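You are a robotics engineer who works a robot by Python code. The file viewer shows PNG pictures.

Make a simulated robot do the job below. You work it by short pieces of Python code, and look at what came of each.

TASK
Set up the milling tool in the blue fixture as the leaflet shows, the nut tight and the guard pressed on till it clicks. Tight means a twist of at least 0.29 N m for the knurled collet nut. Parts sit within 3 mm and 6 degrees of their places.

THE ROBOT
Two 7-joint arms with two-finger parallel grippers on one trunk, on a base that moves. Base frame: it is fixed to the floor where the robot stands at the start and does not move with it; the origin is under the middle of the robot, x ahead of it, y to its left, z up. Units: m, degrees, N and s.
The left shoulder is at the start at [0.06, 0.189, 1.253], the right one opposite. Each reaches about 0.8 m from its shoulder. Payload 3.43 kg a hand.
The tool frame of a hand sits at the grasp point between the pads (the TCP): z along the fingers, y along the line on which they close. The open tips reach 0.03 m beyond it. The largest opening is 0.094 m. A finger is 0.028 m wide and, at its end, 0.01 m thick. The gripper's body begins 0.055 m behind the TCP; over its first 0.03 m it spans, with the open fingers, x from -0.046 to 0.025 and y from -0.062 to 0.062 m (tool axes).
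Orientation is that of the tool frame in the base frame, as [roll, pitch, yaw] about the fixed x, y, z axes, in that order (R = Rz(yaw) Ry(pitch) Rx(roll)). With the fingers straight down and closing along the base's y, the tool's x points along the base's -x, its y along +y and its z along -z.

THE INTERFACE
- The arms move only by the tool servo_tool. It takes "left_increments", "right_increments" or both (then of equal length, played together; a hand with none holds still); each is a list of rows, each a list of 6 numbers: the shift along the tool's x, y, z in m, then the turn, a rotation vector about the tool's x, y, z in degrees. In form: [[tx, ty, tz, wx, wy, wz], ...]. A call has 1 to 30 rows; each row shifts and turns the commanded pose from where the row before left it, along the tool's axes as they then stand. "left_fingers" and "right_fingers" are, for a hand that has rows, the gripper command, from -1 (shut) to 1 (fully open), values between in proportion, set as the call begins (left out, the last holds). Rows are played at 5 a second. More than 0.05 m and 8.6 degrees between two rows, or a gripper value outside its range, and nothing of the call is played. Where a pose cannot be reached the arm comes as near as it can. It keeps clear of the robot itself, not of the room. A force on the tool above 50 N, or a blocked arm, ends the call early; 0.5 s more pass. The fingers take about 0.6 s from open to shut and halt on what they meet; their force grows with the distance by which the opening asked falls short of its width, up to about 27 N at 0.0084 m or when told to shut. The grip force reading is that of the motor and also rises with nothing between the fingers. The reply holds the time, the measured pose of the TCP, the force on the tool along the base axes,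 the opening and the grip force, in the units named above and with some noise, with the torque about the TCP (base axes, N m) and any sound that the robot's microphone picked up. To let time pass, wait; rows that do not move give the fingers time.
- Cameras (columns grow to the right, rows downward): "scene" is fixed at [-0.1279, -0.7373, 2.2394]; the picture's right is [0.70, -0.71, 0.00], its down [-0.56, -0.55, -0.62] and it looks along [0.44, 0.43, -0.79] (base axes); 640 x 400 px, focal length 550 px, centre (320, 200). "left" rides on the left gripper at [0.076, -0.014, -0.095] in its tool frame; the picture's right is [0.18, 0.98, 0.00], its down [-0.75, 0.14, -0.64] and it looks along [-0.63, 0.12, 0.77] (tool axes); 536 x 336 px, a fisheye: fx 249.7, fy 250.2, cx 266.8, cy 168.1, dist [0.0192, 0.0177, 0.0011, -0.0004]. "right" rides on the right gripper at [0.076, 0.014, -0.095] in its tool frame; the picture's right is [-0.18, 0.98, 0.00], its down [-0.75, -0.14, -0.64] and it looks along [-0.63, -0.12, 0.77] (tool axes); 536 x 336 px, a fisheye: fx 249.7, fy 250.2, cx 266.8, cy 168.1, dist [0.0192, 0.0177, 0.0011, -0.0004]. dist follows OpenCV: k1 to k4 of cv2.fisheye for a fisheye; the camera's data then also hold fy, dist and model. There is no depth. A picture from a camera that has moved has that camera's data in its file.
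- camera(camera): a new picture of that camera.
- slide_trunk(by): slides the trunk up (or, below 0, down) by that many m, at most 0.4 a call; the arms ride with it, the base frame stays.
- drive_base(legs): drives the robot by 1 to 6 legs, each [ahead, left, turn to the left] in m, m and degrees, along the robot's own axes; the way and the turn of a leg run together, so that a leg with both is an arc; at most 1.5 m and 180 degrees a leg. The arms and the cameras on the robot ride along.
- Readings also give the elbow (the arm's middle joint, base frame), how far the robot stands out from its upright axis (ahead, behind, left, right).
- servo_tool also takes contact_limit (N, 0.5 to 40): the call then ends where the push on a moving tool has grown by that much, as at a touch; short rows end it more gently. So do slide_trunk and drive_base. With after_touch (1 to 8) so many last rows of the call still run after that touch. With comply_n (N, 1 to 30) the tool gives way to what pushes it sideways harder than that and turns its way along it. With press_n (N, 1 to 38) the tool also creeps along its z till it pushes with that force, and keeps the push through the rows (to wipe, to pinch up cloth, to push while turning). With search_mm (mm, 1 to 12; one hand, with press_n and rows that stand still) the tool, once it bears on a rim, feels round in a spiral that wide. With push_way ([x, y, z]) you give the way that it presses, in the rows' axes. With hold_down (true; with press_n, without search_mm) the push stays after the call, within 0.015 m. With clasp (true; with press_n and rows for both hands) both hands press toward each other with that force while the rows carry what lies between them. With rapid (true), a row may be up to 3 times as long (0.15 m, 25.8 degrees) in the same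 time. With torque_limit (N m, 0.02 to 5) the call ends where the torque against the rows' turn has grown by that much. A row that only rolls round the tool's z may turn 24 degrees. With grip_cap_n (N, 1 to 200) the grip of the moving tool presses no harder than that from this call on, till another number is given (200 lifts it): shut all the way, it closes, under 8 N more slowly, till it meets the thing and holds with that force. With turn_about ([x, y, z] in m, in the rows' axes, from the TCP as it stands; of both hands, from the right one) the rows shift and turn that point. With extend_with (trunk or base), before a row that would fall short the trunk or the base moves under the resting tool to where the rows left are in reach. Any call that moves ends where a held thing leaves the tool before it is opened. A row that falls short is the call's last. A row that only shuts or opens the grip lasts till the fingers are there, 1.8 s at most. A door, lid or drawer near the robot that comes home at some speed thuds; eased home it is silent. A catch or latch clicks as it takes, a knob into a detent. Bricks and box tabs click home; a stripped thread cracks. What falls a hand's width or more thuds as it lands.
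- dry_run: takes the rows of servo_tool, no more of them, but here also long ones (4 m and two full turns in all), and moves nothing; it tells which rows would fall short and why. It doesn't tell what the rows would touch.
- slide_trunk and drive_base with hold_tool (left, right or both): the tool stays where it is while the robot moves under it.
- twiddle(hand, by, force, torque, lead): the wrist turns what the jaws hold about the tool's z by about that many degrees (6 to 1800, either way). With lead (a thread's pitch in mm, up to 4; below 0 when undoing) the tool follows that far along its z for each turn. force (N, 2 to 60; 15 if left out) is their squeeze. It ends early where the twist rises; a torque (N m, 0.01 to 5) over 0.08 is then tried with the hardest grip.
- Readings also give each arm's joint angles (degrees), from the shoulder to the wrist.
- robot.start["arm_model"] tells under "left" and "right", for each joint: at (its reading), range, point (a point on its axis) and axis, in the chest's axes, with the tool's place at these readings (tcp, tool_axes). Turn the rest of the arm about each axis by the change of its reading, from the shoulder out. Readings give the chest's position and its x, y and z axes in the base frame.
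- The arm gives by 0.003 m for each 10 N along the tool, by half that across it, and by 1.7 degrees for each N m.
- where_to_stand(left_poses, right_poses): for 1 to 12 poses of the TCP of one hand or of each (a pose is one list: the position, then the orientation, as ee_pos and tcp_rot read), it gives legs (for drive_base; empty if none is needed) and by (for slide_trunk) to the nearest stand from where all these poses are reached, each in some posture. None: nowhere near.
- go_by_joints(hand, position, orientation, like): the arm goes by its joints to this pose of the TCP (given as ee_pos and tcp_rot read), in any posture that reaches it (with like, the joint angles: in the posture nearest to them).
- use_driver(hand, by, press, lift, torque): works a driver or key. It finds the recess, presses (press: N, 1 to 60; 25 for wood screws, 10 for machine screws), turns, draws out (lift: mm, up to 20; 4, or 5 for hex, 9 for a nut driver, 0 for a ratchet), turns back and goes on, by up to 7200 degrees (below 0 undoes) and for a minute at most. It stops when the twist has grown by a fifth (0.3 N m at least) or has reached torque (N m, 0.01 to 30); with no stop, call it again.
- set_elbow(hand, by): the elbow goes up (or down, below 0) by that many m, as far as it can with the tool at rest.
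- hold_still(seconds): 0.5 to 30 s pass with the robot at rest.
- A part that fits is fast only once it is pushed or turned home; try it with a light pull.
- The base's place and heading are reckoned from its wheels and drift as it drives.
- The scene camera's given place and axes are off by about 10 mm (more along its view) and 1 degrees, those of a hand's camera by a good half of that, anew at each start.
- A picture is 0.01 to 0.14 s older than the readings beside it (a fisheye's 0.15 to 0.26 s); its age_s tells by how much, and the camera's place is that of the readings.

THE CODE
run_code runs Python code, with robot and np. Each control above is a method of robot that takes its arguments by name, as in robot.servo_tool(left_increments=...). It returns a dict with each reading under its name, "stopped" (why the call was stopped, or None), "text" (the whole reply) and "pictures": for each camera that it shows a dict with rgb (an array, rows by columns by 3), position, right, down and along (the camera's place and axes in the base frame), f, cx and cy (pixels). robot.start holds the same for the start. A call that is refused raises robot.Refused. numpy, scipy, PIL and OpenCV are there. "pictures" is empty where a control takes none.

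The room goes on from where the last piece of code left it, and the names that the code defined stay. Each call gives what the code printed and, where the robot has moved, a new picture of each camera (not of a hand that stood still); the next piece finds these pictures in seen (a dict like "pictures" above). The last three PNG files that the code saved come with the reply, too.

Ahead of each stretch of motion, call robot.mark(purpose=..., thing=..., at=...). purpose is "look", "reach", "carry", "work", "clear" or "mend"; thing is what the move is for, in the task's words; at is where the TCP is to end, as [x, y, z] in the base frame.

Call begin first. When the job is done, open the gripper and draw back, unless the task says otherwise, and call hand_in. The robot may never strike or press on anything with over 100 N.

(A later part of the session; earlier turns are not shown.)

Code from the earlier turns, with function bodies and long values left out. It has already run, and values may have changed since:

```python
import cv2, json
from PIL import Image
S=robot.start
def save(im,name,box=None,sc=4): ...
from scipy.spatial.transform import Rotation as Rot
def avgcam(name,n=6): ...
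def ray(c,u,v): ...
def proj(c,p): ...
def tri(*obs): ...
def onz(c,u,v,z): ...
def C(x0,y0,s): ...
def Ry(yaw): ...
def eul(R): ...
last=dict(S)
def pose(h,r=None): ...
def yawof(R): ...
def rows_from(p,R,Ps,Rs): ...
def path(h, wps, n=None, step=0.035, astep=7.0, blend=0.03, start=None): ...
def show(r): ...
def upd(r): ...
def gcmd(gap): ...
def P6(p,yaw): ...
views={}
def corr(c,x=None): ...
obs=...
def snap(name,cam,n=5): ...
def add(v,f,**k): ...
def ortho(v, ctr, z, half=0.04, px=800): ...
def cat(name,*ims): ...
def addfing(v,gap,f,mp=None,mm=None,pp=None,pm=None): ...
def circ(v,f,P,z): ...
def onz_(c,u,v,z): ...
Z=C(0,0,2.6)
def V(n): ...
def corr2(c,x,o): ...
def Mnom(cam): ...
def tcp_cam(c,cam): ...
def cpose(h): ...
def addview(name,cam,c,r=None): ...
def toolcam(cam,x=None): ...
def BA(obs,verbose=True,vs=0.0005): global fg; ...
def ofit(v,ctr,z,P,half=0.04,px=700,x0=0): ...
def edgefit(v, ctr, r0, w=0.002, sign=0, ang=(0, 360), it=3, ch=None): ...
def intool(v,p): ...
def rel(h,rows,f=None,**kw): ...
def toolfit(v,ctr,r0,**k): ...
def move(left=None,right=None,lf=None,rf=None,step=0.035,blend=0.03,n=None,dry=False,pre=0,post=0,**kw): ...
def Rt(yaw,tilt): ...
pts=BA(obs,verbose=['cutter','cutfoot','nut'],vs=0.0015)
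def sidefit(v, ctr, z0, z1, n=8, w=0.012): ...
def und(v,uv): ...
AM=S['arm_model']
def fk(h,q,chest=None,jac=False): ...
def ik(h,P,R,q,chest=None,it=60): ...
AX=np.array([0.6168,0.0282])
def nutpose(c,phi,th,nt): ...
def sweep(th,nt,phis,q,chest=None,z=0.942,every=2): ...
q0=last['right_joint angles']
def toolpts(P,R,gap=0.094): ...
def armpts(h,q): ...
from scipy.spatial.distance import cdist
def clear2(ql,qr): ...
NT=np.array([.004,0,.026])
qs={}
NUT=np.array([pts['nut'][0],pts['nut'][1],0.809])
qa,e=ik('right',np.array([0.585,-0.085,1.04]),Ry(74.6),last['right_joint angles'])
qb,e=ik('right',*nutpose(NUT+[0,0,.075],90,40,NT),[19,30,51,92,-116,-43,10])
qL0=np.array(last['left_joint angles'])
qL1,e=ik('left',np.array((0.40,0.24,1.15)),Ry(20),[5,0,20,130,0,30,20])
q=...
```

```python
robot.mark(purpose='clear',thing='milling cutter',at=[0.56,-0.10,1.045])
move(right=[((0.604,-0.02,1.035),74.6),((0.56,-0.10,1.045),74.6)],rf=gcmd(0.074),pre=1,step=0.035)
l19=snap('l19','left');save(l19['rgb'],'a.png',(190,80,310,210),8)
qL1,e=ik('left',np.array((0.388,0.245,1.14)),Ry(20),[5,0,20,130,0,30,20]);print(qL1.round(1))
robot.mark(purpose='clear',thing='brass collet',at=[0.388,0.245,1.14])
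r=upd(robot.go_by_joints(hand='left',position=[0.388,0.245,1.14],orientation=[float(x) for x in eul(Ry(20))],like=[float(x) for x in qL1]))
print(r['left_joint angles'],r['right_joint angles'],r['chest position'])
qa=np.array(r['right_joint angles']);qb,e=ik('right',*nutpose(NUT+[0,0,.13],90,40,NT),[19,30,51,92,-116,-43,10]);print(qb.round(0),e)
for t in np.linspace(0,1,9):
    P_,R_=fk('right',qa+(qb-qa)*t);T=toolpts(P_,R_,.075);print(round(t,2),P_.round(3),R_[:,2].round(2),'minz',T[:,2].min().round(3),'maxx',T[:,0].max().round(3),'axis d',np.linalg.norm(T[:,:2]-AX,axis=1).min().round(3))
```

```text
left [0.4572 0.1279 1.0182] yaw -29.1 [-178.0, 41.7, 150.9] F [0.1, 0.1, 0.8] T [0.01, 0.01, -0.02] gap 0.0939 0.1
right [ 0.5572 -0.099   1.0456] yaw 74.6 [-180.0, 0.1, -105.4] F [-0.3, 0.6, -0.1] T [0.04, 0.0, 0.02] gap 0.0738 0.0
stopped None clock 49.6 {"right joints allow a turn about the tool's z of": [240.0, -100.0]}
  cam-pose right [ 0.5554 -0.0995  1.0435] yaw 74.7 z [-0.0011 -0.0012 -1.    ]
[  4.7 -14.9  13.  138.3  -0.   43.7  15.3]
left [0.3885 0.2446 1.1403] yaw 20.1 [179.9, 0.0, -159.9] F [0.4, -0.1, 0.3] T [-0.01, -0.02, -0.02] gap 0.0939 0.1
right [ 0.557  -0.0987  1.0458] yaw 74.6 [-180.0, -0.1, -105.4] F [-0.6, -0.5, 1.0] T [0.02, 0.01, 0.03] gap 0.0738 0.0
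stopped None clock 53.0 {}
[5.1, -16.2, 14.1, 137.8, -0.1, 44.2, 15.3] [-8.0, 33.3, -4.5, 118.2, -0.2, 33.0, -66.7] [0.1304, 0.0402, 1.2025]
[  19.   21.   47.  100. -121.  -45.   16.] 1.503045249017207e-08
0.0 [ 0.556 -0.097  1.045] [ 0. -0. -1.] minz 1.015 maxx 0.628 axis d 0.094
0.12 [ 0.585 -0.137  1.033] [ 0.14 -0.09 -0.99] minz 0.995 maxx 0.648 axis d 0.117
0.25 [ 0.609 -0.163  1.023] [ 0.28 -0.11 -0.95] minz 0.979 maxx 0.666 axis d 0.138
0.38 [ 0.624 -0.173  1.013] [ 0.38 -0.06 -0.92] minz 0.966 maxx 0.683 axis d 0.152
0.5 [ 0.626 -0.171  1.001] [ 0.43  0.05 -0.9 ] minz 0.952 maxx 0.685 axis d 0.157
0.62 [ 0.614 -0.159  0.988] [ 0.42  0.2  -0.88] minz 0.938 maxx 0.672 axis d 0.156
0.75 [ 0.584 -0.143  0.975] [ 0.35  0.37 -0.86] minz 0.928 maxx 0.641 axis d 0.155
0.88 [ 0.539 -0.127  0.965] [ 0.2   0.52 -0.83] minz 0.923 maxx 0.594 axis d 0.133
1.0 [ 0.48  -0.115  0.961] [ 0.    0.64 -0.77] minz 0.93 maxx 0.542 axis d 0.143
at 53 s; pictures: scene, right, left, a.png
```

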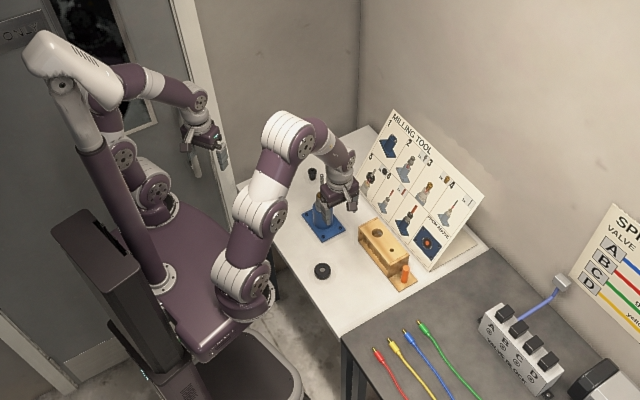

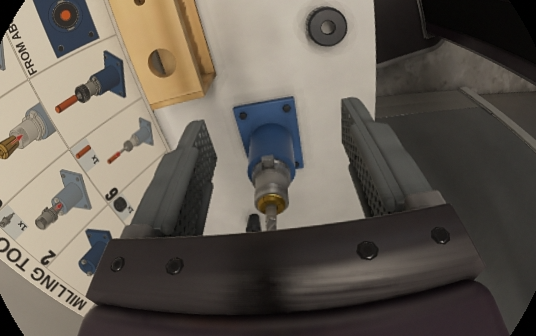

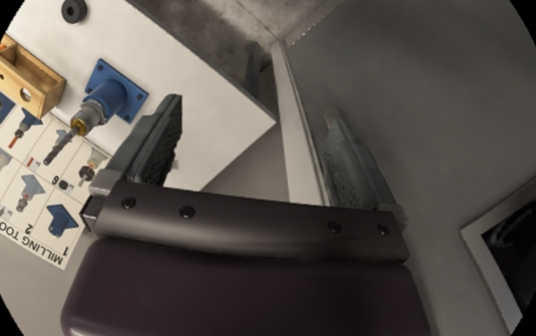

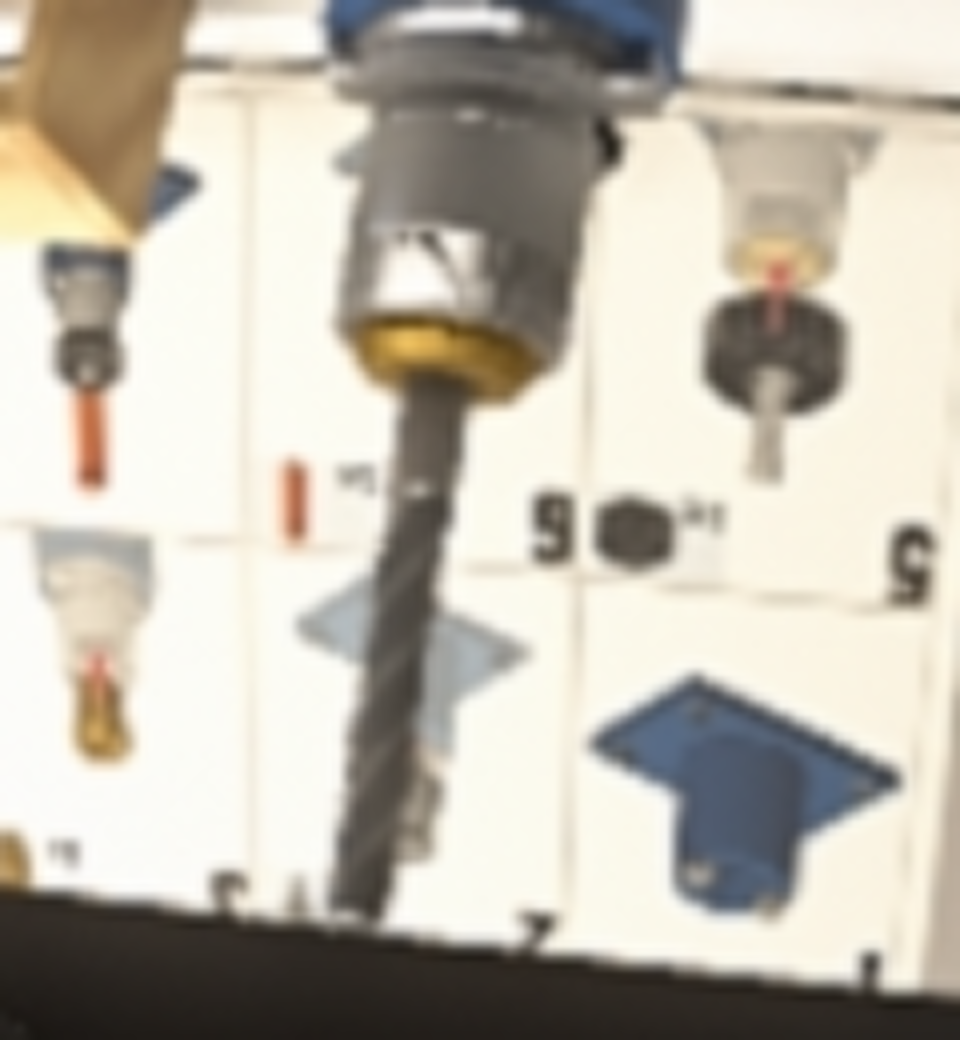

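```python
r20=snap('r20','right');l20=snap('l20','left');s20=snap('s20','scene')
robot.mark(purpose='reach',thing='collet nut',at=[float(x) for x in nutpose(NUT,90,40,NT)[0]])
P_,R_=nutpose(NUT+[0,0,.125],90,40,NT)
r=upd(robot.go_by_joints(hand='right',position=[float(x) for x in P_],orientation=[float(x) for x in eul(R_)],like=[float(x) for x in qb]))
print(r['right_joint angles'],r['chest position'])
assert r['right_joint angles'][5]<-20 and r['stopped'] is None
move(right=[nutpose(NUT+[0,0,.04],90,40,NT)],n=5)
r21=snap('r21','right');l21=snap('l21','left')
save(r21['rgb'],'a.png',None,2.6);save(l20['rgb'],'b.png',(0,0,170,190),6);save(r20['rgb'],'c.png',(210,0,370,240),5)
```

```text
left [0.3885 0.2442 1.1403] yaw 20.0 [179.9, -0.1, -160.0] F [-0.5, -0.3, -0.1] T [0.02, 0.02, 0.0] gap 0.0939 0.1
right [ 0.4786 -0.1141  0.9562] yaw 90.0 [-179.8, 40.0, -90.0] F [0.3, -0.3, 0.3] T [0.03, 0.0, 0.0] gap 0.0738 0.1
stopped None clock 55.7 {}
[18.4, 48.4, 1.8, 128.0, -110.4, -40.6, 2.3] [0.1304, 0.0398, 1.2025]
left [0.3887 0.2441 1.1403] yaw 20.0 [179.9, 0.0, -160.0] F [0.4, 0.2, 0.1] T [0.03, -0.01, -0.05] gap 0.0939 0.1
right [ 0.482  -0.1163  0.8724] yaw 90.2 [-179.9, 40.0, -89.8] F [0.1, -0.4, -0.5] T [-0.02, 0.02, 0.0] gap 0.0738 0.1
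stopped None clock 57.9 {"right joints allow a turn about the tool's z of": [180.0, -170.0]}
  cam-pose right [ 0.4817 -0.1164  0.8717] yaw 90.3 z [ 5.000e-04  6.439e-01 -7.651e-01]
at 58 s; pictures: scene, right, a.png, b.png, c.png
```

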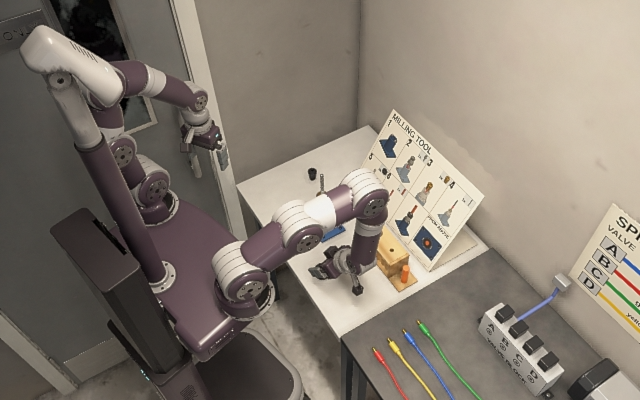

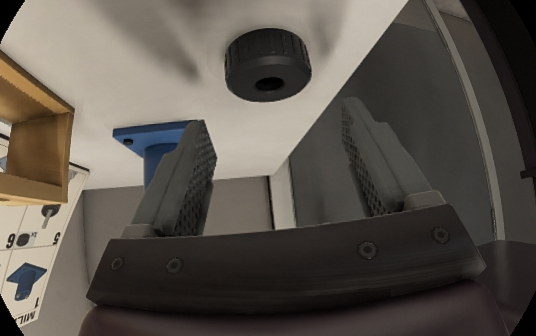

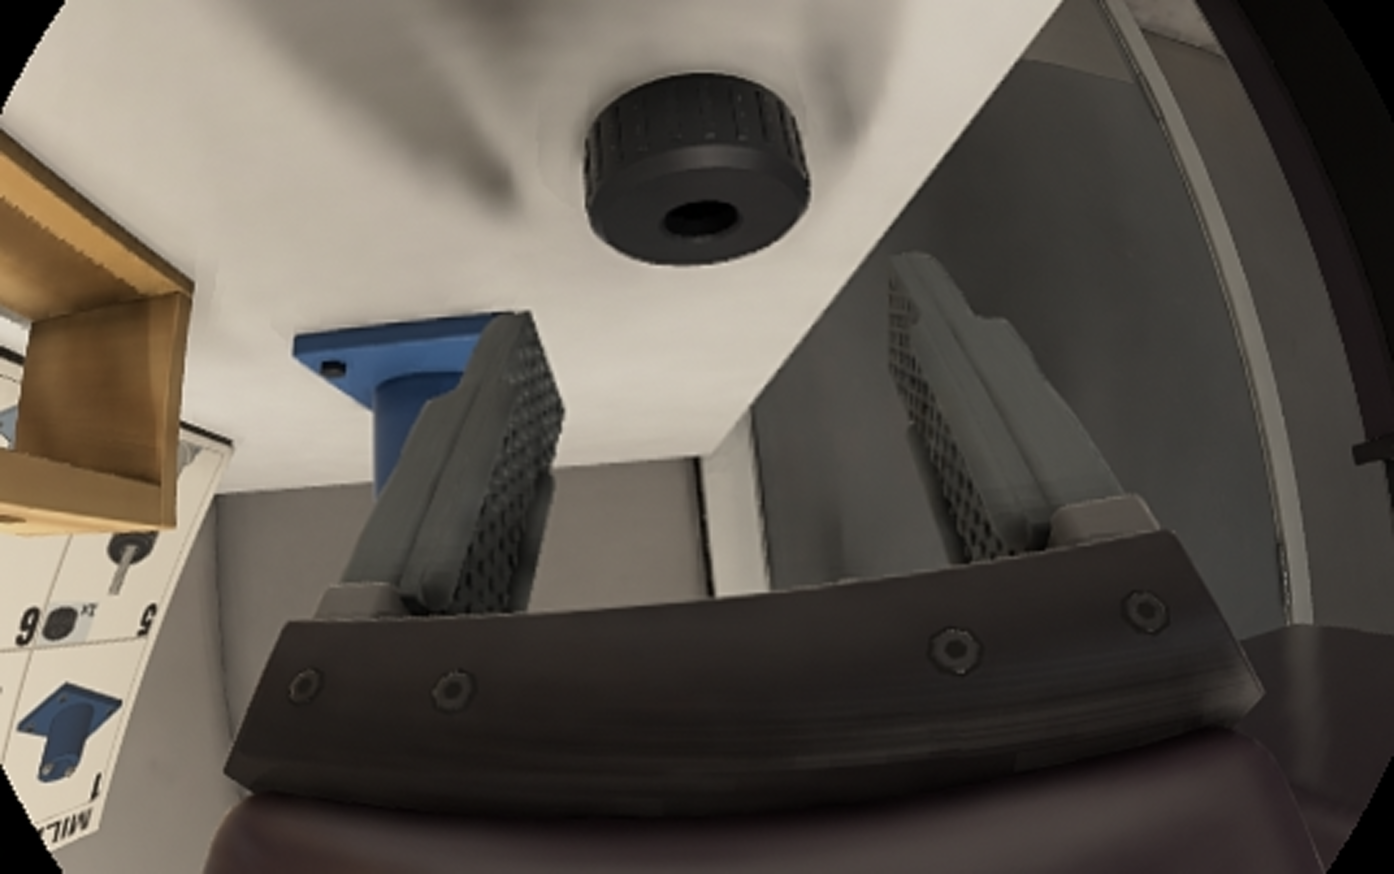

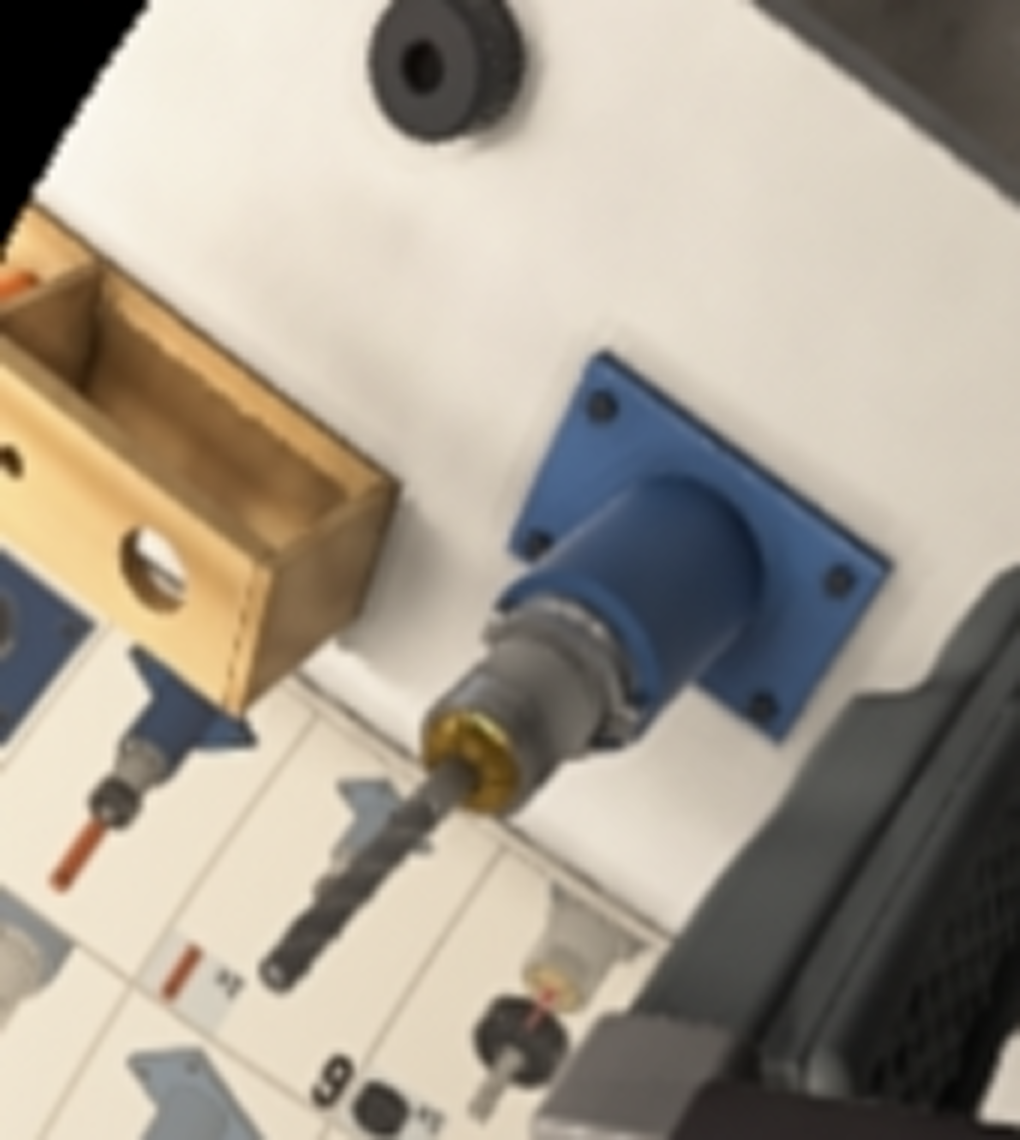

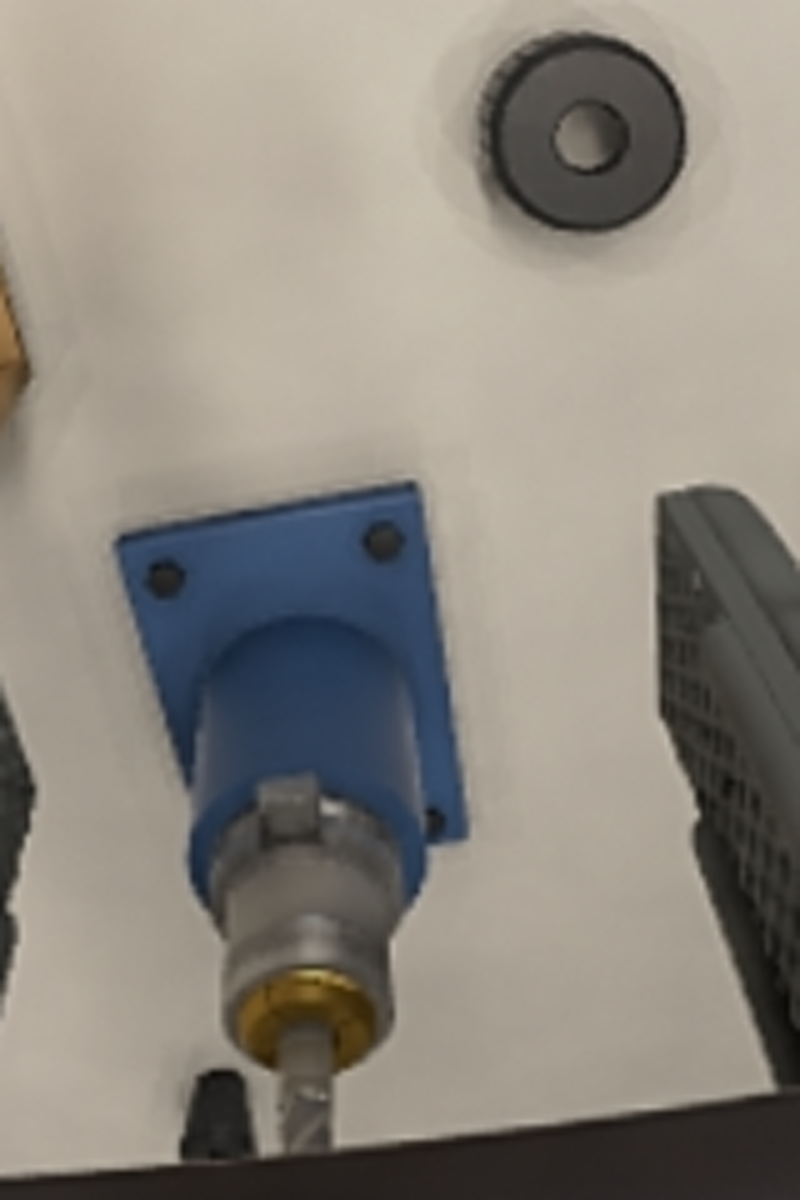

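```python
L20=C(0,0,6);R20=C(210,0,5)
add('l20',L20,nut=(421,66),sA=(601,406),sB=(839,582),sC=(762,708),ctop=(278,973))
add('r20',R20,nut=(590,136),sA=(382,543),sD=(165,580))
add('r21',Z,nut=(700,220),sD=(333,370),st2=(176,527))
obs.pop('ctop')
pts=BA(obs,verbose=['nut','sD','sA','rim'],vs=0.0015)
o,d=ray(V('l20'),*L20(278,973));t=((AX-o[:2])@d[:2])/(d[:2]@d[:2]);print('cutter top',o+t*d)
def overlay(v,rings,box,sc,name=None,cam=None,gain=1.0):
    cam=cam or V(v);im=views[v]['rgb'][box[1]:box[3],box[0]:box[2]];im=(255*(im/255.)**(1/gain)).astype(np.uint8)
    im=cv2.resize(im,None,fx=sc,fy=sc,interpolation=cv2.INTER_CUBIC)
    for rg in rings:
        c,r_,col=rg[:3];B=rg[3] if len(rg)>3 else np.eye(3);a=np.radians(np.arange(0,360,5))
        uv=proj(cam,np.array(c)+r_*(np.outer(np.cos(a),B[:,0])+np.outer(np.sin(a),B[:,1])))
        for u in (uv-box[:2]+.5)*sc-.5: cv2.circle(im,(int(round(u[0])),int(round(u[1]))),1,col,-1)
    if name:Image.fromarray(im).save(name)
    return im
def nutrings(top,B=np.eye(3)):
    u=B[:,2];top=np.array(top);return [(top,.009,(255,0,0),B),(top,.0215,(255,0,0),B),(top-.003*u,.0242,(0,255,0),B),(top-.022*u,.0242,(0,160,255),B)]
overlay('r21',nutrings(pts['nut']),(210,15,330,115),10,'a.png',gain=1.6)
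print(intool('r21',pts['nut']-[0,0,.011]).round(4))
```

```text
scene [-2.5  0.1  7.3] [ 0.73 -0.86  1.14] +- [8.  7.8 6.1]
left [  4.5   5.5 -11.1] [-0.46  0.72  0.8 ] +- [0.4 0.7 1.1]
right [-4.6  1.6  7. ] [ 0.4   0.25 -0.77] +- [0.3 0.7 0.9]
finger [0.0136 0.0297 0.001 ] res [ 0.4  0.2  0.7  2.1 -0.2  0.2 -0.1 -0.6  0.4 -0.1 -0.2 -0.6 -0.2  0.2
  0.   0.3  0.  -0.1  0.  -1.5  1.2  0.1 -0.3  0.1  0.   0.2  0.2 -0.3
 -0.4  0.5 -0.5  0.  -0.2 -0.   0.3 -0.3 -0.2  0.1 -0.3 -0.3 -0.   0.2
 -0.2  0.2]
{'l0': [-0.1, 0.8, -0.1], 'l1': [1.3, 0.2, -0.1], 'l12': [-0.6, -0.2, -0.2], 'l13': [-1.0, -0.4, 0.6], 'l14': [0.4, -0.4, -0.4], 'l15': [-0.3, 0.8, 0.4], 'l20': [0.8, -0.6, 0.7], 'l9': [0.8, -0.6, -0.3], 'r0': [-1.0, 1.2, 0.2], 'r1': [1.3, 1.7, 0.8], 'r15': [-0.4, 0.8, 0.2], 'r2': [-0.2, 0.5, -0.8], 'r20': [0.9, -0.8, -0.1], 'r21': [-1.4, -0.8, -1.4], 'r3': [-0.5, -1.0, 1.2], 'r5': [-0.4, 1.3, 1.5], 'r7': [-1.2, -1.1, 0.7], 'r8': [0.9, 0.3, -2.7], 'r9': [0.4, -0.7, -0.9]}
nut [ 0.48   -0.1017  0.8207] [0.6 0.6 1.1] [('s0', 0.8), ('r0', 0.3), ('l0', 0.3), ('l1', 0.1), ('r1', 0.3), ('l9', 0.2), ('r9', 0.2), ('l15', 0.2), ('l20', 0.0), ('r20', 0.0), ('r21', 0.2)]
sA [ 0.5721 -0.0144  0.8106] [0.6 0.5 1.2] [('r1', 0.5), ('l1', 0.3), ('l0', 0.1), ('s1', 0.3), ('r5', 0.4), ('r7', 0.3), ('r8', 0.3), ('l9', 0.1), ('r9', 0.4), ('l12', 0.1), ('l14', 0.2), ('l13', 0.3), ('l15', 0.3), ('l20', 0.2), ('r20', 0.2)]
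sD [ 0.6343 -0.03    0.8109] [0.6 0.5 1.2] [('l0', 0.1), ('s1', 0.3), ('r2', 0.6), ('r3', 1.1), ('r5', 0.1), ('r7', 0.4), ('r8', 0.5), ('l12', 0.5), ('l14', 0.4), ('l13', 0.5), ('r20', 0.2), ('r21', 0.4)]
rim [0.6164 0.0282 0.9407] [0.6 0.5 1.3] [('r8', 0.4), ('r7', 0.4), ('l12', 0.1), ('l14', 0.1)]
cutter top [0.61595634 0.02680356 1.03374008]
[0.0272 0.0004 0.0564]
at 58 s; pictures: a.png
```

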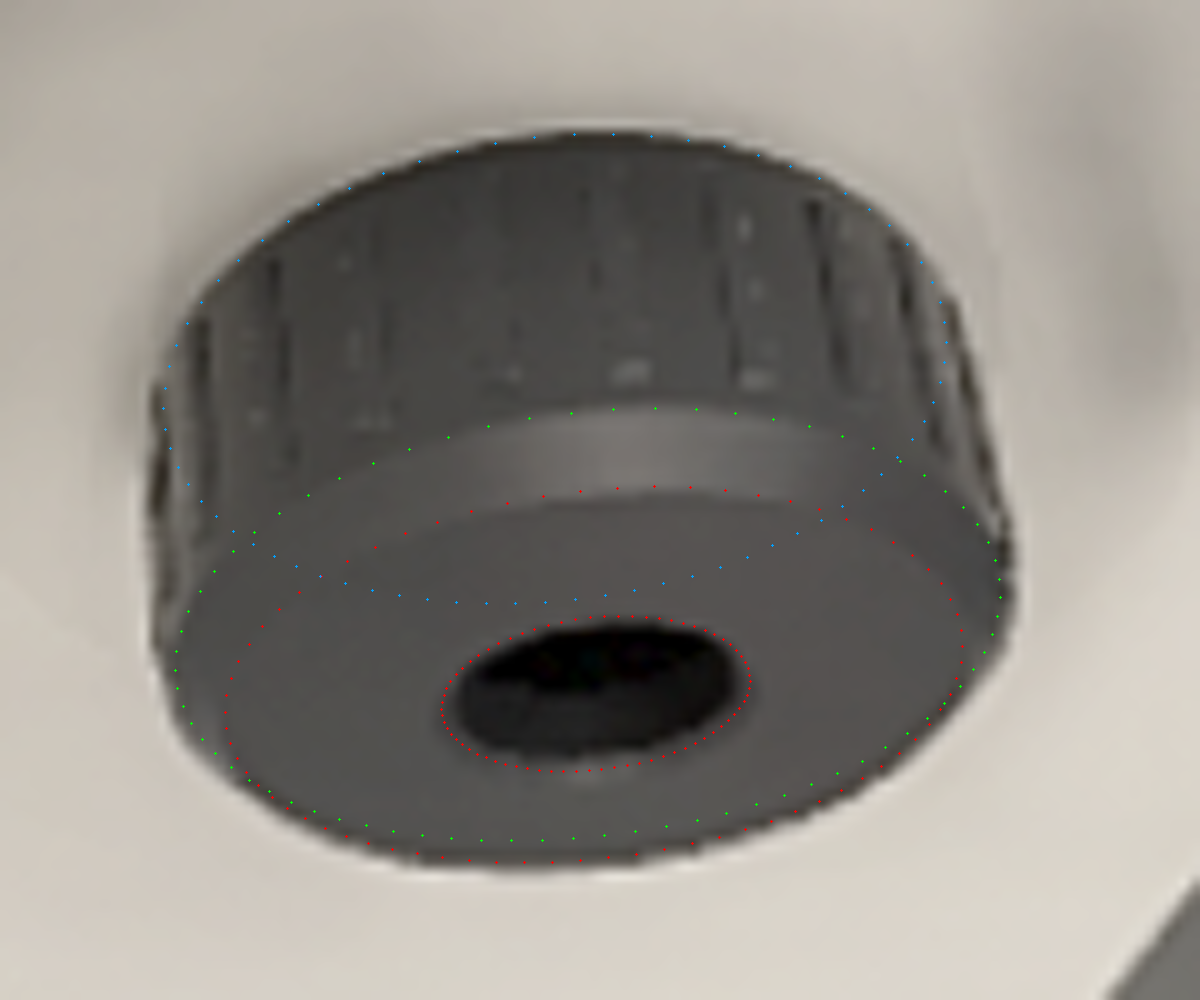

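```python
d=np.array([0.0272,0.0004,0.0564])-NT;d*=1-0.0005/np.linalg.norm(d)
rel('right',[list(d*w) for w in(.2,.3,.2)],f=gcmd(0.066))
rel('right',[list(d*w) for w in(.12,.1,.08)],contact_limit=3)
r22=snap('r22','right')
def nutfit(v,top0,B=np.eye(3),rr=(.0248,)):
    # compare by eye; returns overlay
    return overlay(v,nutrings(top0,B),(200,60,350,200),8,gain=1.6)
Image.fromarray(nutfit('r22',pts['nut'])).save('a.png');print(intool('r22',pts['nut']-[0,0,.011]).round(4))
```

```text
left [0.3888 0.2452 1.1399] yaw 20.0 [179.9, 0.0, -160.0] F [0.9, 0.3, 0.2] T [0.03, -0.02, -0.01] gap 0.0939 0.1
right [ 0.4792 -0.1142  0.8458] yaw 90.0 [-180.0, 40.0, -90.0] F [0.0, 0.7, -0.2] T [-0.01, 0.0, -0.01] gap 0.0659 0.2
stopped None clock 59.0 {"right joints allow a turn about the tool's z of": [180.0, -190.0]}
  cam-pose right [ 0.4788 -0.1135  0.8452] yaw 90.1 z [ 7.000e-04  6.439e-01 -7.651e-01]
left [0.3888 0.2452 1.1399] yaw 20.0 [179.9, 0.0, -160.0] F [0.2, -0.3, 0.8] T [0.0, -0.01, -0.02] gap 0.0939 0.1
right [ 0.4801 -0.1147  0.8347] yaw 90.0 [179.9, 40.0, -90.0] F [-0.1, -1.1, -0.5] T [-0.02, 0.03, 0.0] gap 0.0659 0.1
stopped None clock 60.1 {"right joints allow a turn about the tool's z of": [180.0, -190.0]}
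  cam-pose right [ 0.4794 -0.1143  0.8331] yaw 90.1 z [-0.0013  0.6428 -0.766 ]
[ 0.0054 -0.0006  0.026 ]
at 60 s; pictures: scene, right, a.png
```

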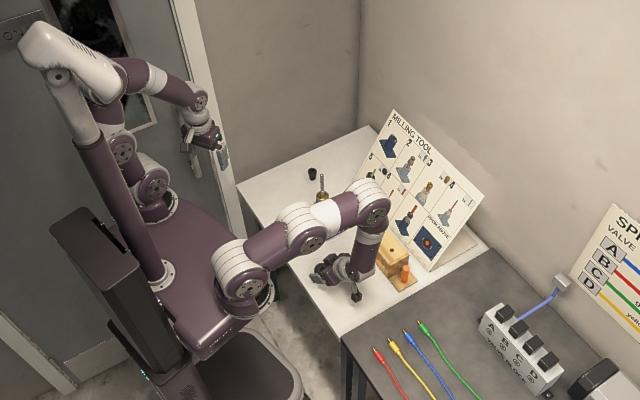

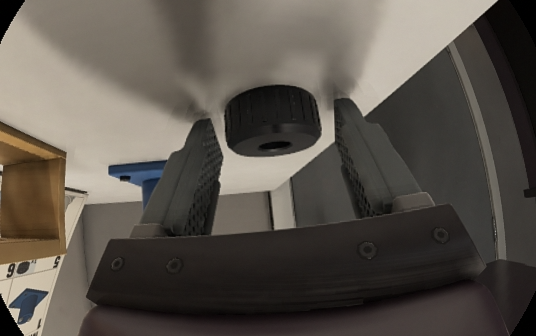

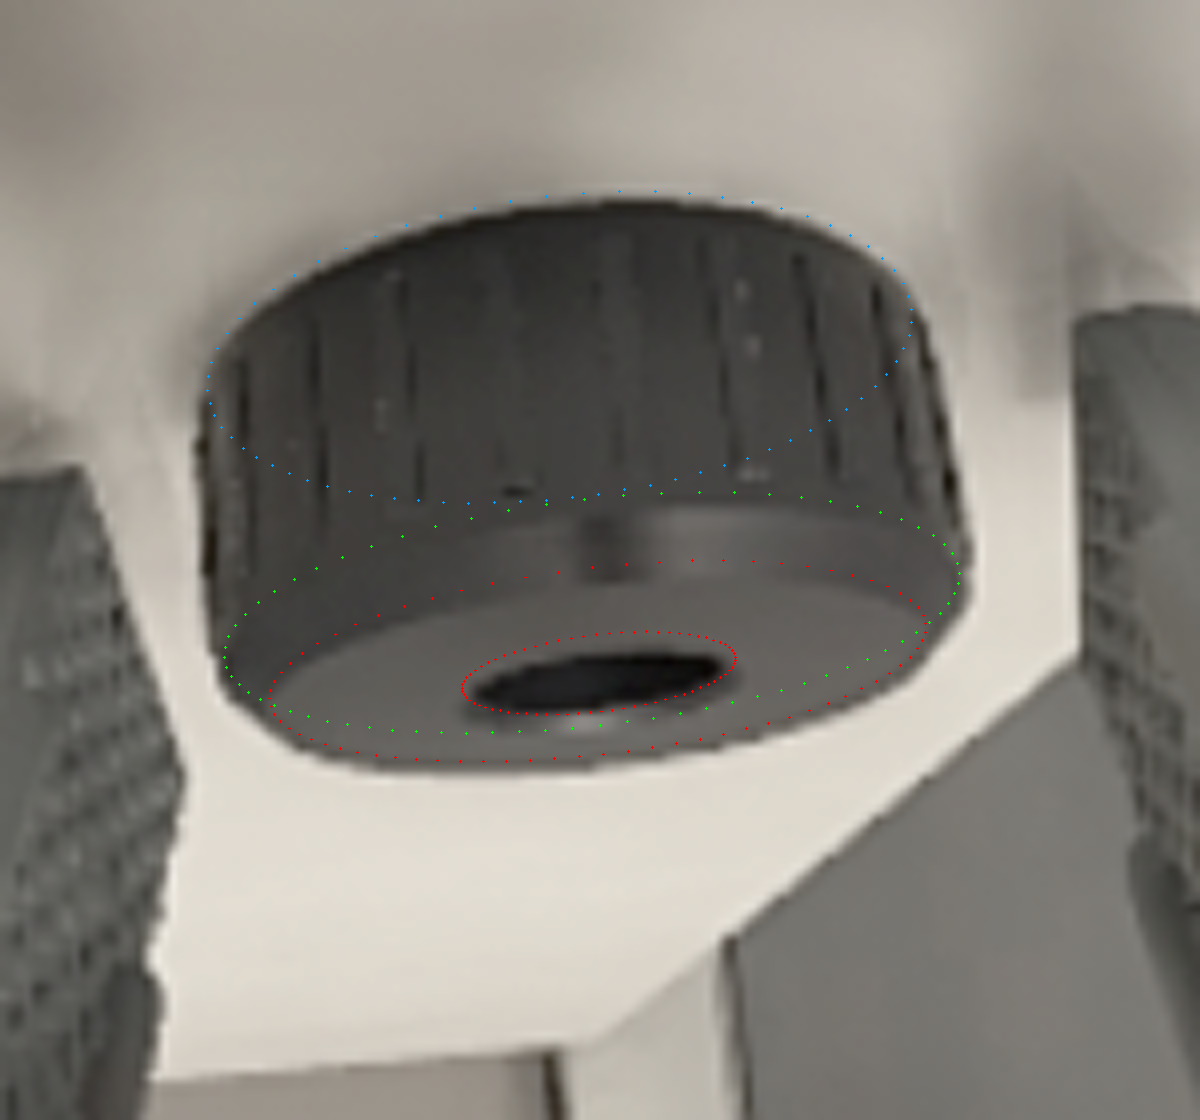

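```python
rel('right',[[0,-0.0005,0],[0],[0],[0]],f=-1)
r23=snap('r23','right')
NT=np.array([0.0049,0,0.0254]);UP=Rt(90,40).T@np.array([0,0,1.])
BT=np.stack([np.cross([0,1,0],UP),[0,1,0],UP],1)
def heldnut(v,name,nt=None,box=(200,60,350,200),sc=8):
    nt=NT if nt is None else nt
    return overlay(v,nutrings(nt+.011*UP,BT),box,sc,name,cam=toolcam('right'),gain=1.6)
heldnut('r23','a.png')
AX=np.array([0.6166,0.0282])
WR=[nutpose(NUT+[0,0,.10],92,40,NT),nutpose([0.55,-0.035,1.066],100,40,NT),nutpose([*AX,1.066],108,40,NT),nutpose([*AX,1.054],110,40,NT)]
move(right=WR,dry=True)
q=last['right_joint angles']
for w in WR+[nutpose([*AX,z],110,40,NT) for z in(1.0,0.95)]:
    q,e=ik('right',*w,q);print(q.round(0),round(e,4))
```

```text
left [0.3888 0.2453 1.1399] yaw 20.0 [179.9, 0.0, -160.0] F [0.4, -0.7, -0.1] T [0.01, 0.01, 0.02] gap 0.0939 0.1
right [ 0.4791 -0.1143  0.8328] yaw 90.0 [179.8, 40.1, -90.0] F [-1.2, 0.5, -0.2] T [0.01, -0.01, 0.0] gap 0.0497 26.8
stopped None clock 61.2 {'left_mean force': [-0.09, 0.26, 0.13], 'right_mean force': [0.03, 0.19, -0.03], "right joints allow a turn about the tool's z of": [180.0, -190.0]}
  cam-pose right [ 0.4792 -0.1134  0.8323] yaw 90.0 z [-0.0039  0.6416 -0.767 ]
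13 every row is in reach
[  18.   56.    4.  123. -108.  -39.   -3.] 0.0
[   4.   41.  -11.  118. -131.  -55.   38.] 0.0
[  -5.   55.  -15.   96. -136.  -64.   50.] 0.0
[  -5.   57.  -15.   94. -136.  -64.   48.] 0.0
[  -5.   62.  -13.   93. -134.  -60.   43.] 0.0
[  -5.   68.  -11.   90. -132.  -57.   40.] 0.0
at 61 s; pictures: scene, right, a.png
```

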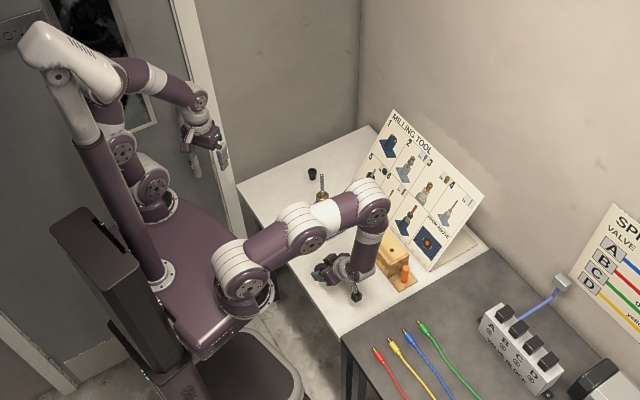

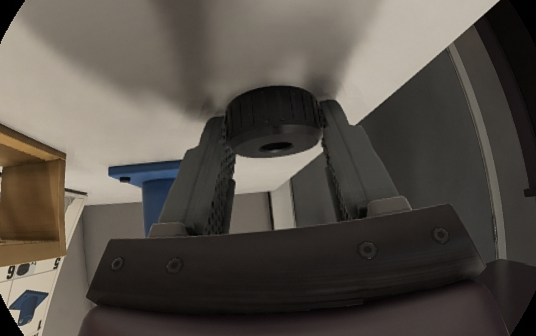

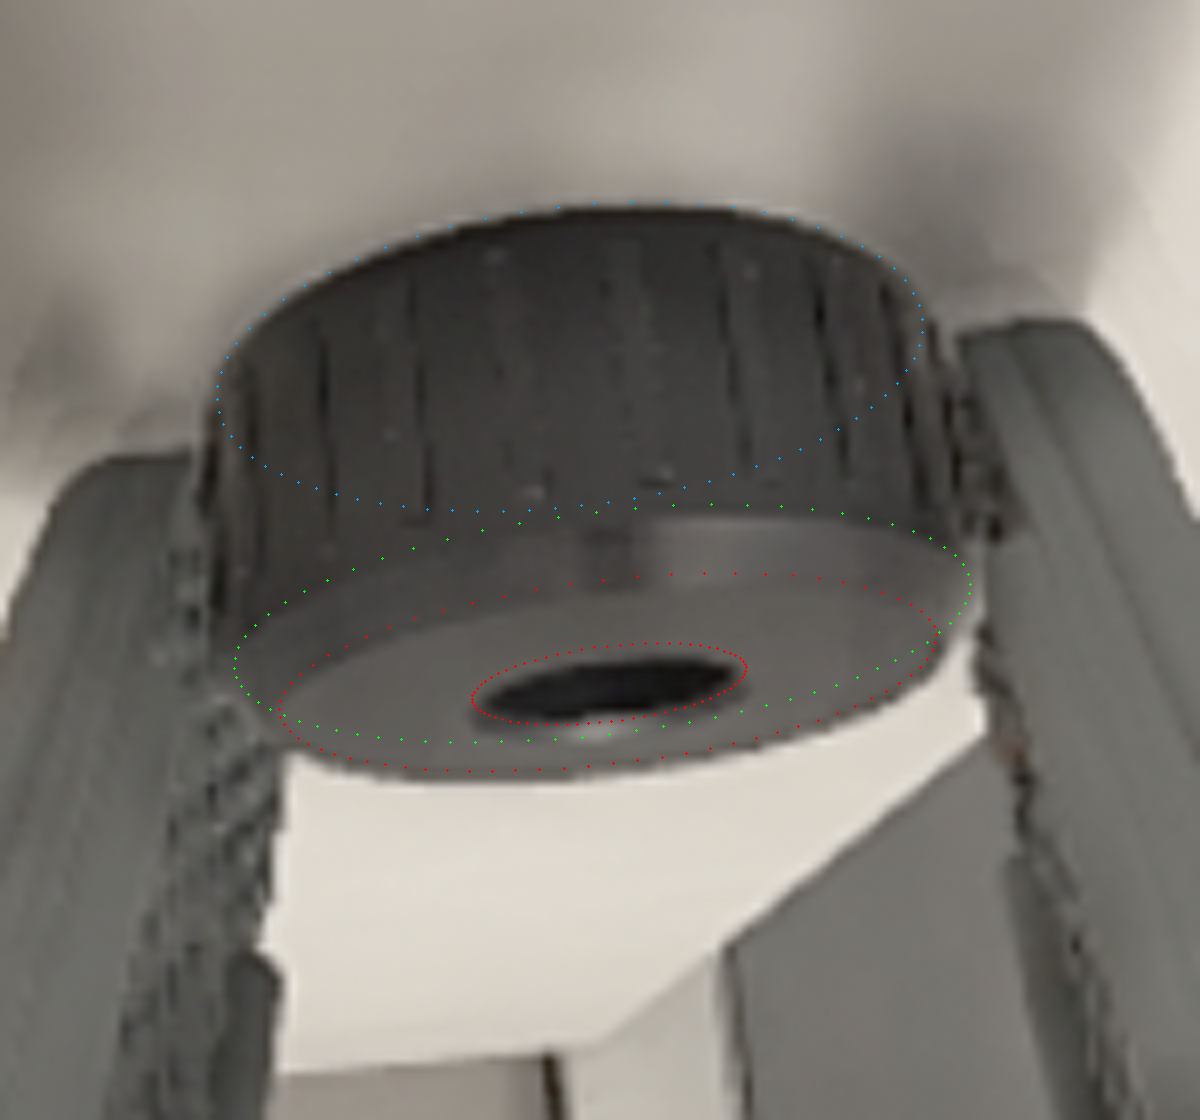

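```python
robot.mark(purpose='carry',thing='collet nut',at=[float(x) for x in nutpose([*AX,0.948],112,40,NT)[0]])
WR=[nutpose(NUT+[0,0,.10],92,40,NT),nutpose([0.55,-0.035,1.068],102,40,NT),nutpose([*AX,1.068],111,40,NT),nutpose([*AX,1.054],112,40,NT)]
move(right=WR,step=0.028,blend=0.04)
r24=snap('r24','right');l24=snap('l24','left');s24=snap('s24','scene')
print(last['right_joint angles'],last['chest position'])
heldnut('r24','a.png',box=(170,0,380,190),sc=6);save(l24['rgb'],'b.png',(0,90,130,230),8);save(s24['rgb'],'c.png',(280,130,400,250),8)
```

```text
left [0.3882 0.2446 1.1407] yaw 20.0 [179.9, 0.0, -160.0] F [0.5, -0.2, 0.3] T [-0.01, 0.02, -0.02] gap 0.0939 0.1
right [0.6224 0.0159 1.0773] yaw 111.7 [180.0, 40.1, -68.3] F [0.8, -0.1, -2.1] T [-0.04, 0.01, 0.03] gap 0.0497 27.0
stopped None clock 64.9 {"right joints allow a turn about the tool's z of": [120.0, -220.0]}
  cam-pose right [0.6223 0.0158 1.0766] yaw 111.8 z [-0.2407  0.5987 -0.7639]
[-5.3, 56.5, -12.1, 90.8, -137.3, -65.6, 47.7] [0.1316, 0.0388, 1.2261]
at 65 s; pictures: scene, right, a.png, b.png, c.png
```

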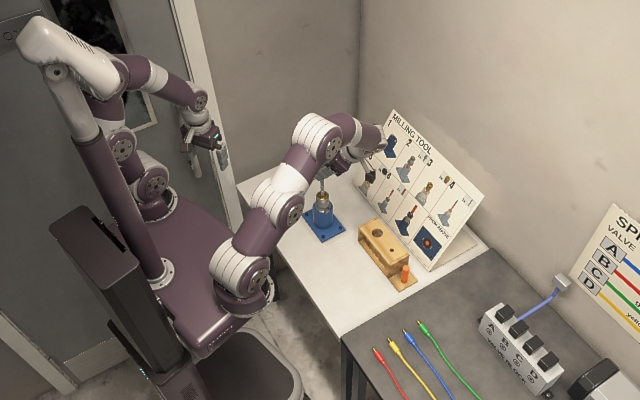

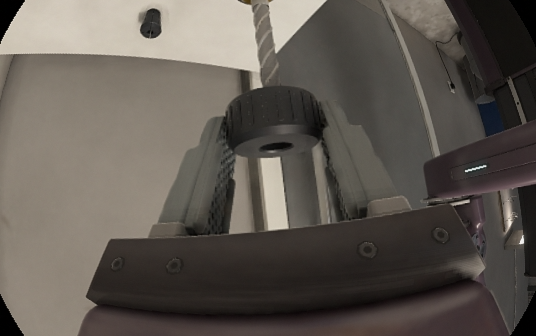

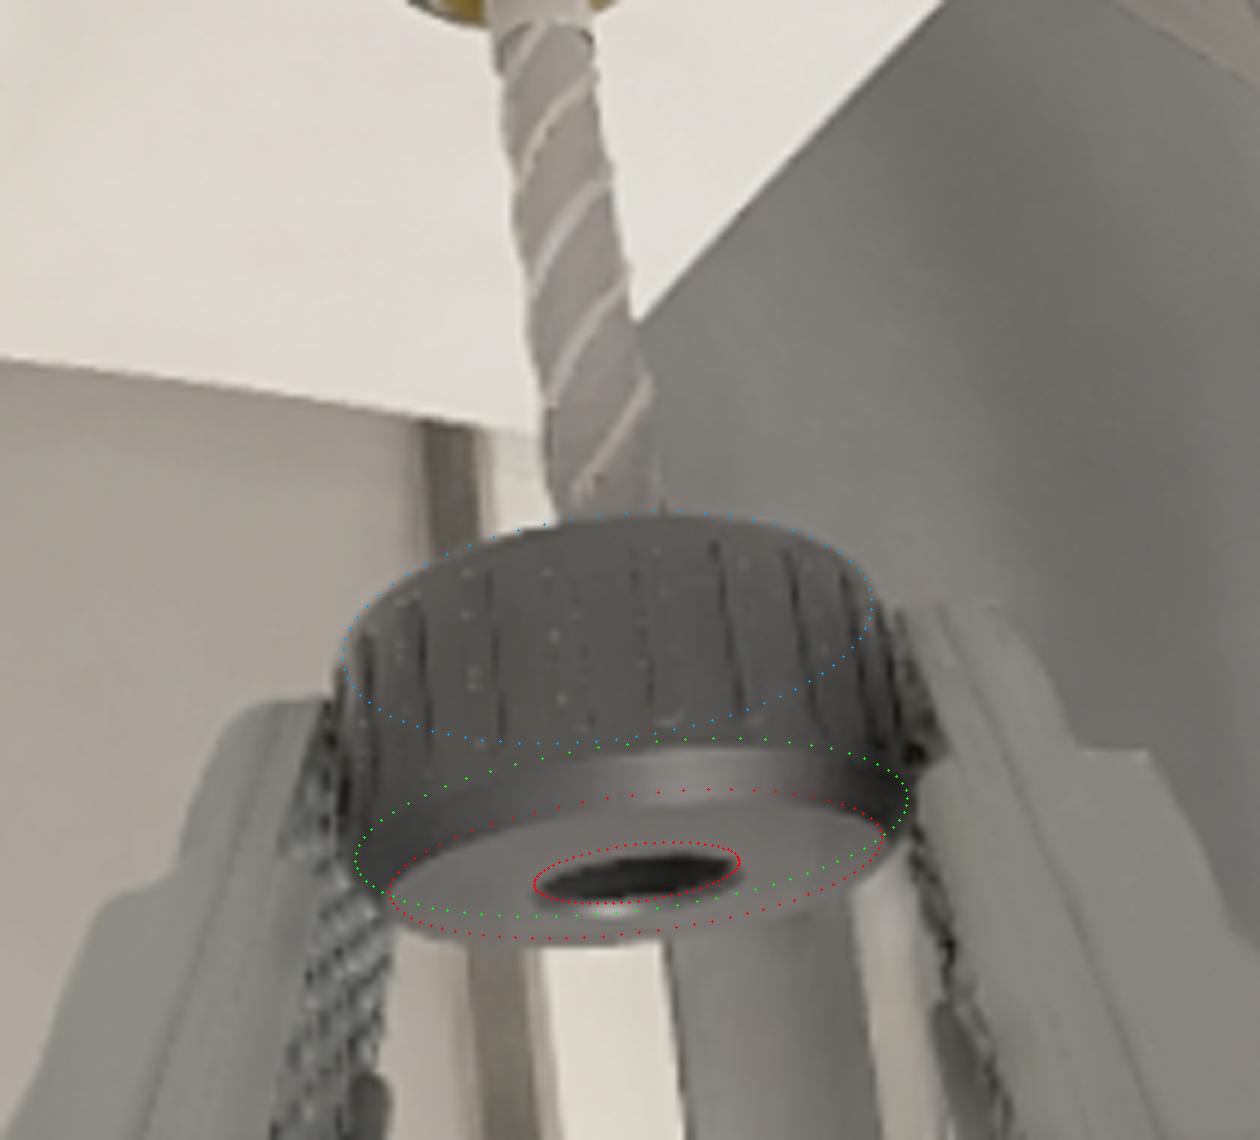

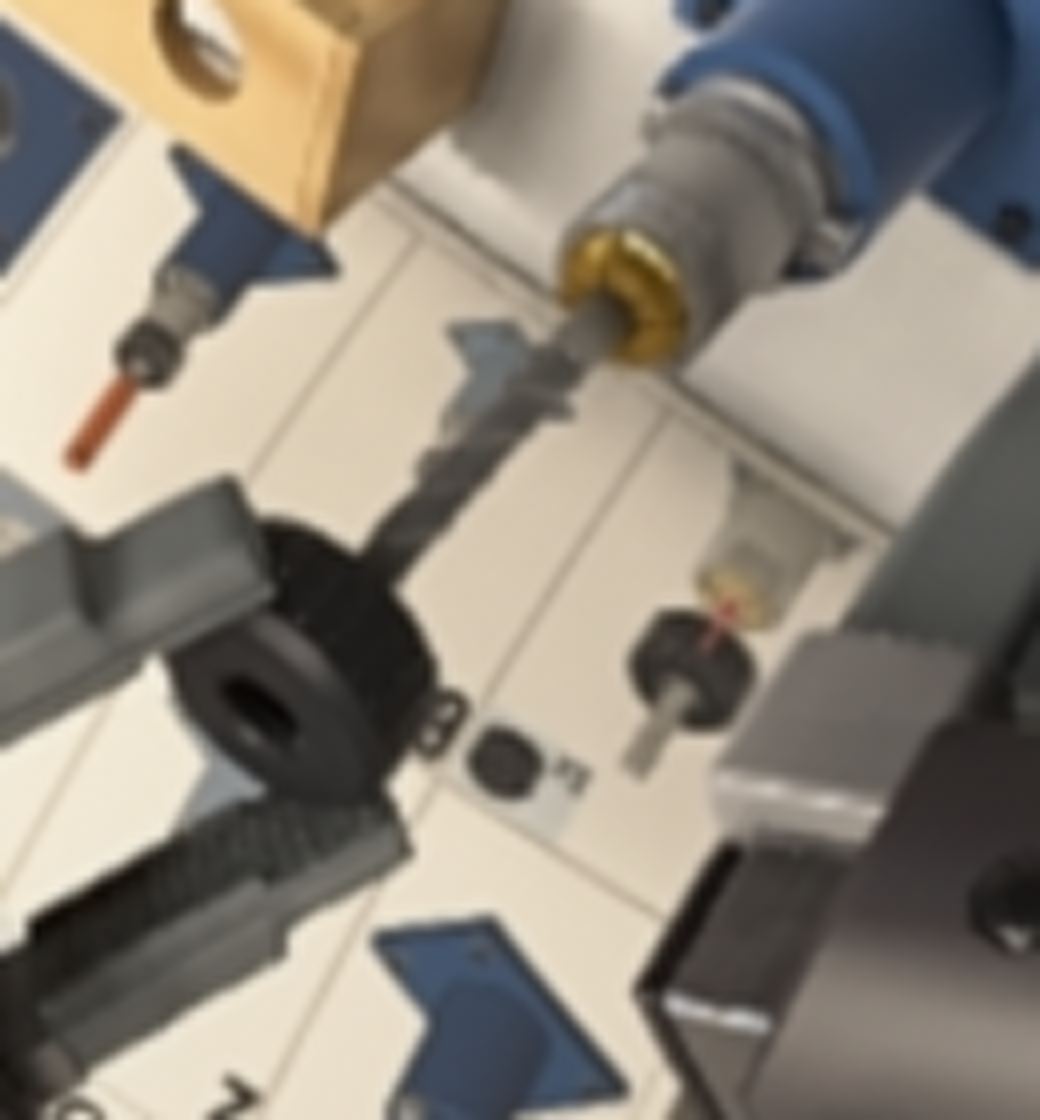

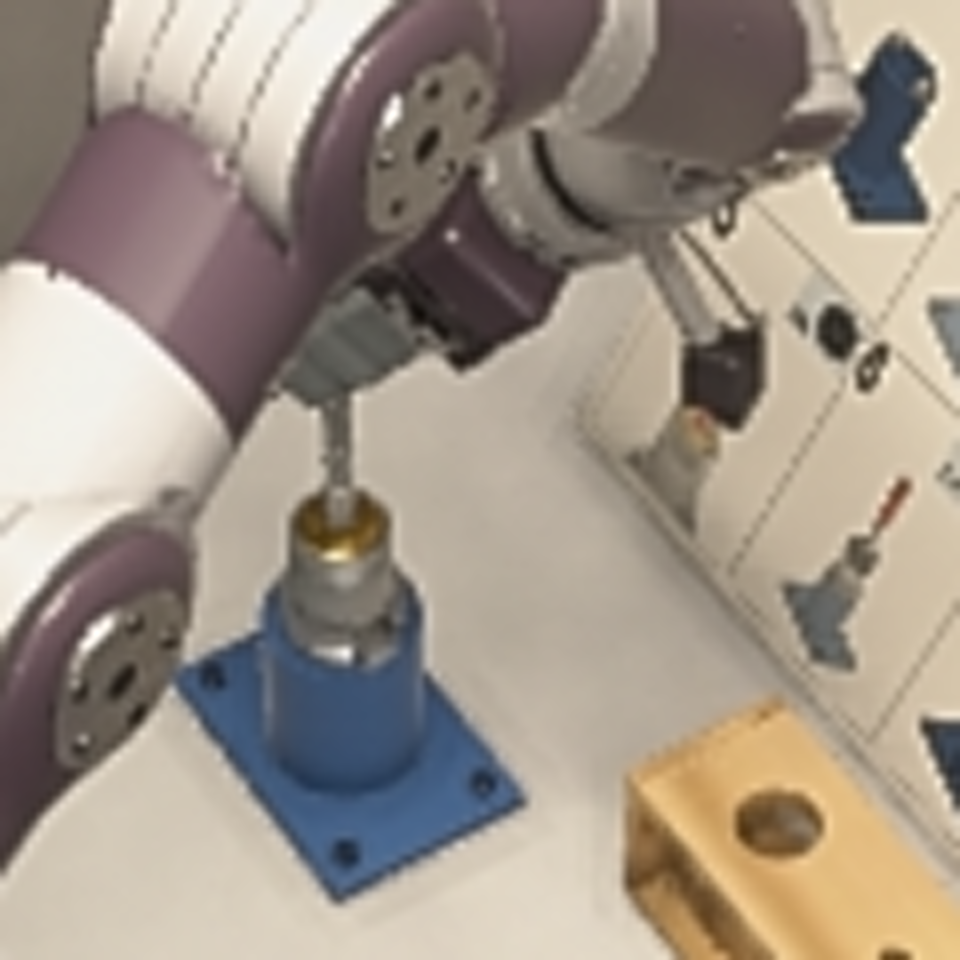

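```python
def latoff(v,uv,ax=None):
    ax=AX if ax is None else ax
    o,d=ray(V(v),*uv);h=d[:2]/np.linalg.norm(d[:2]);lat=np.array([-h[1],h[0]]);t=((ax-o[:2])@h)/np.linalg.norm(d[:2]);p=o+t*d
    return round(float((p[:2]-ax)@lat*1e3),2),round(float(p[2]),4),lat.round(2)
A=C(170,0,6);B=C(0,90,8)
for nm,u in[('c top',(604,480)),('c mid',(572,240)),('c low',(543,45)),('hole',(638,880))]:print('R',nm,latoff('r24',A(*u)))
for nm,u in[('c top',(390,558)),('c',(430,505)),('c base',(618,313)),('hole',(258,708))]:print('L',nm,latoff('l24',B(*u)))
P_,R_=views['r24']['tcp'];print((P_+R_@NT).round(4))
```

```text
R c top (0.82, 1.0251, array([-0.95, -0.32]))
R c mid (0.92, 0.9948, array([-0.95, -0.32]))
R c low (0.79, 0.964, array([-0.95, -0.32]))
R hole (-0.72, 1.0653, array([-0.95, -0.31]))
L c top (-0.63, 1.0259, array([0.52, 0.86]))
L c (-1.48, 1.0113, array([0.52, 0.86]))
L c base (0.31, 0.9438, array([0.51, 0.86]))
L hole (-1.67, 1.0668, array([0.52, 0.86]))
[0.6176 0.0275 1.054 ]
at 65 s; pictures: none, as the robot has not moved
```

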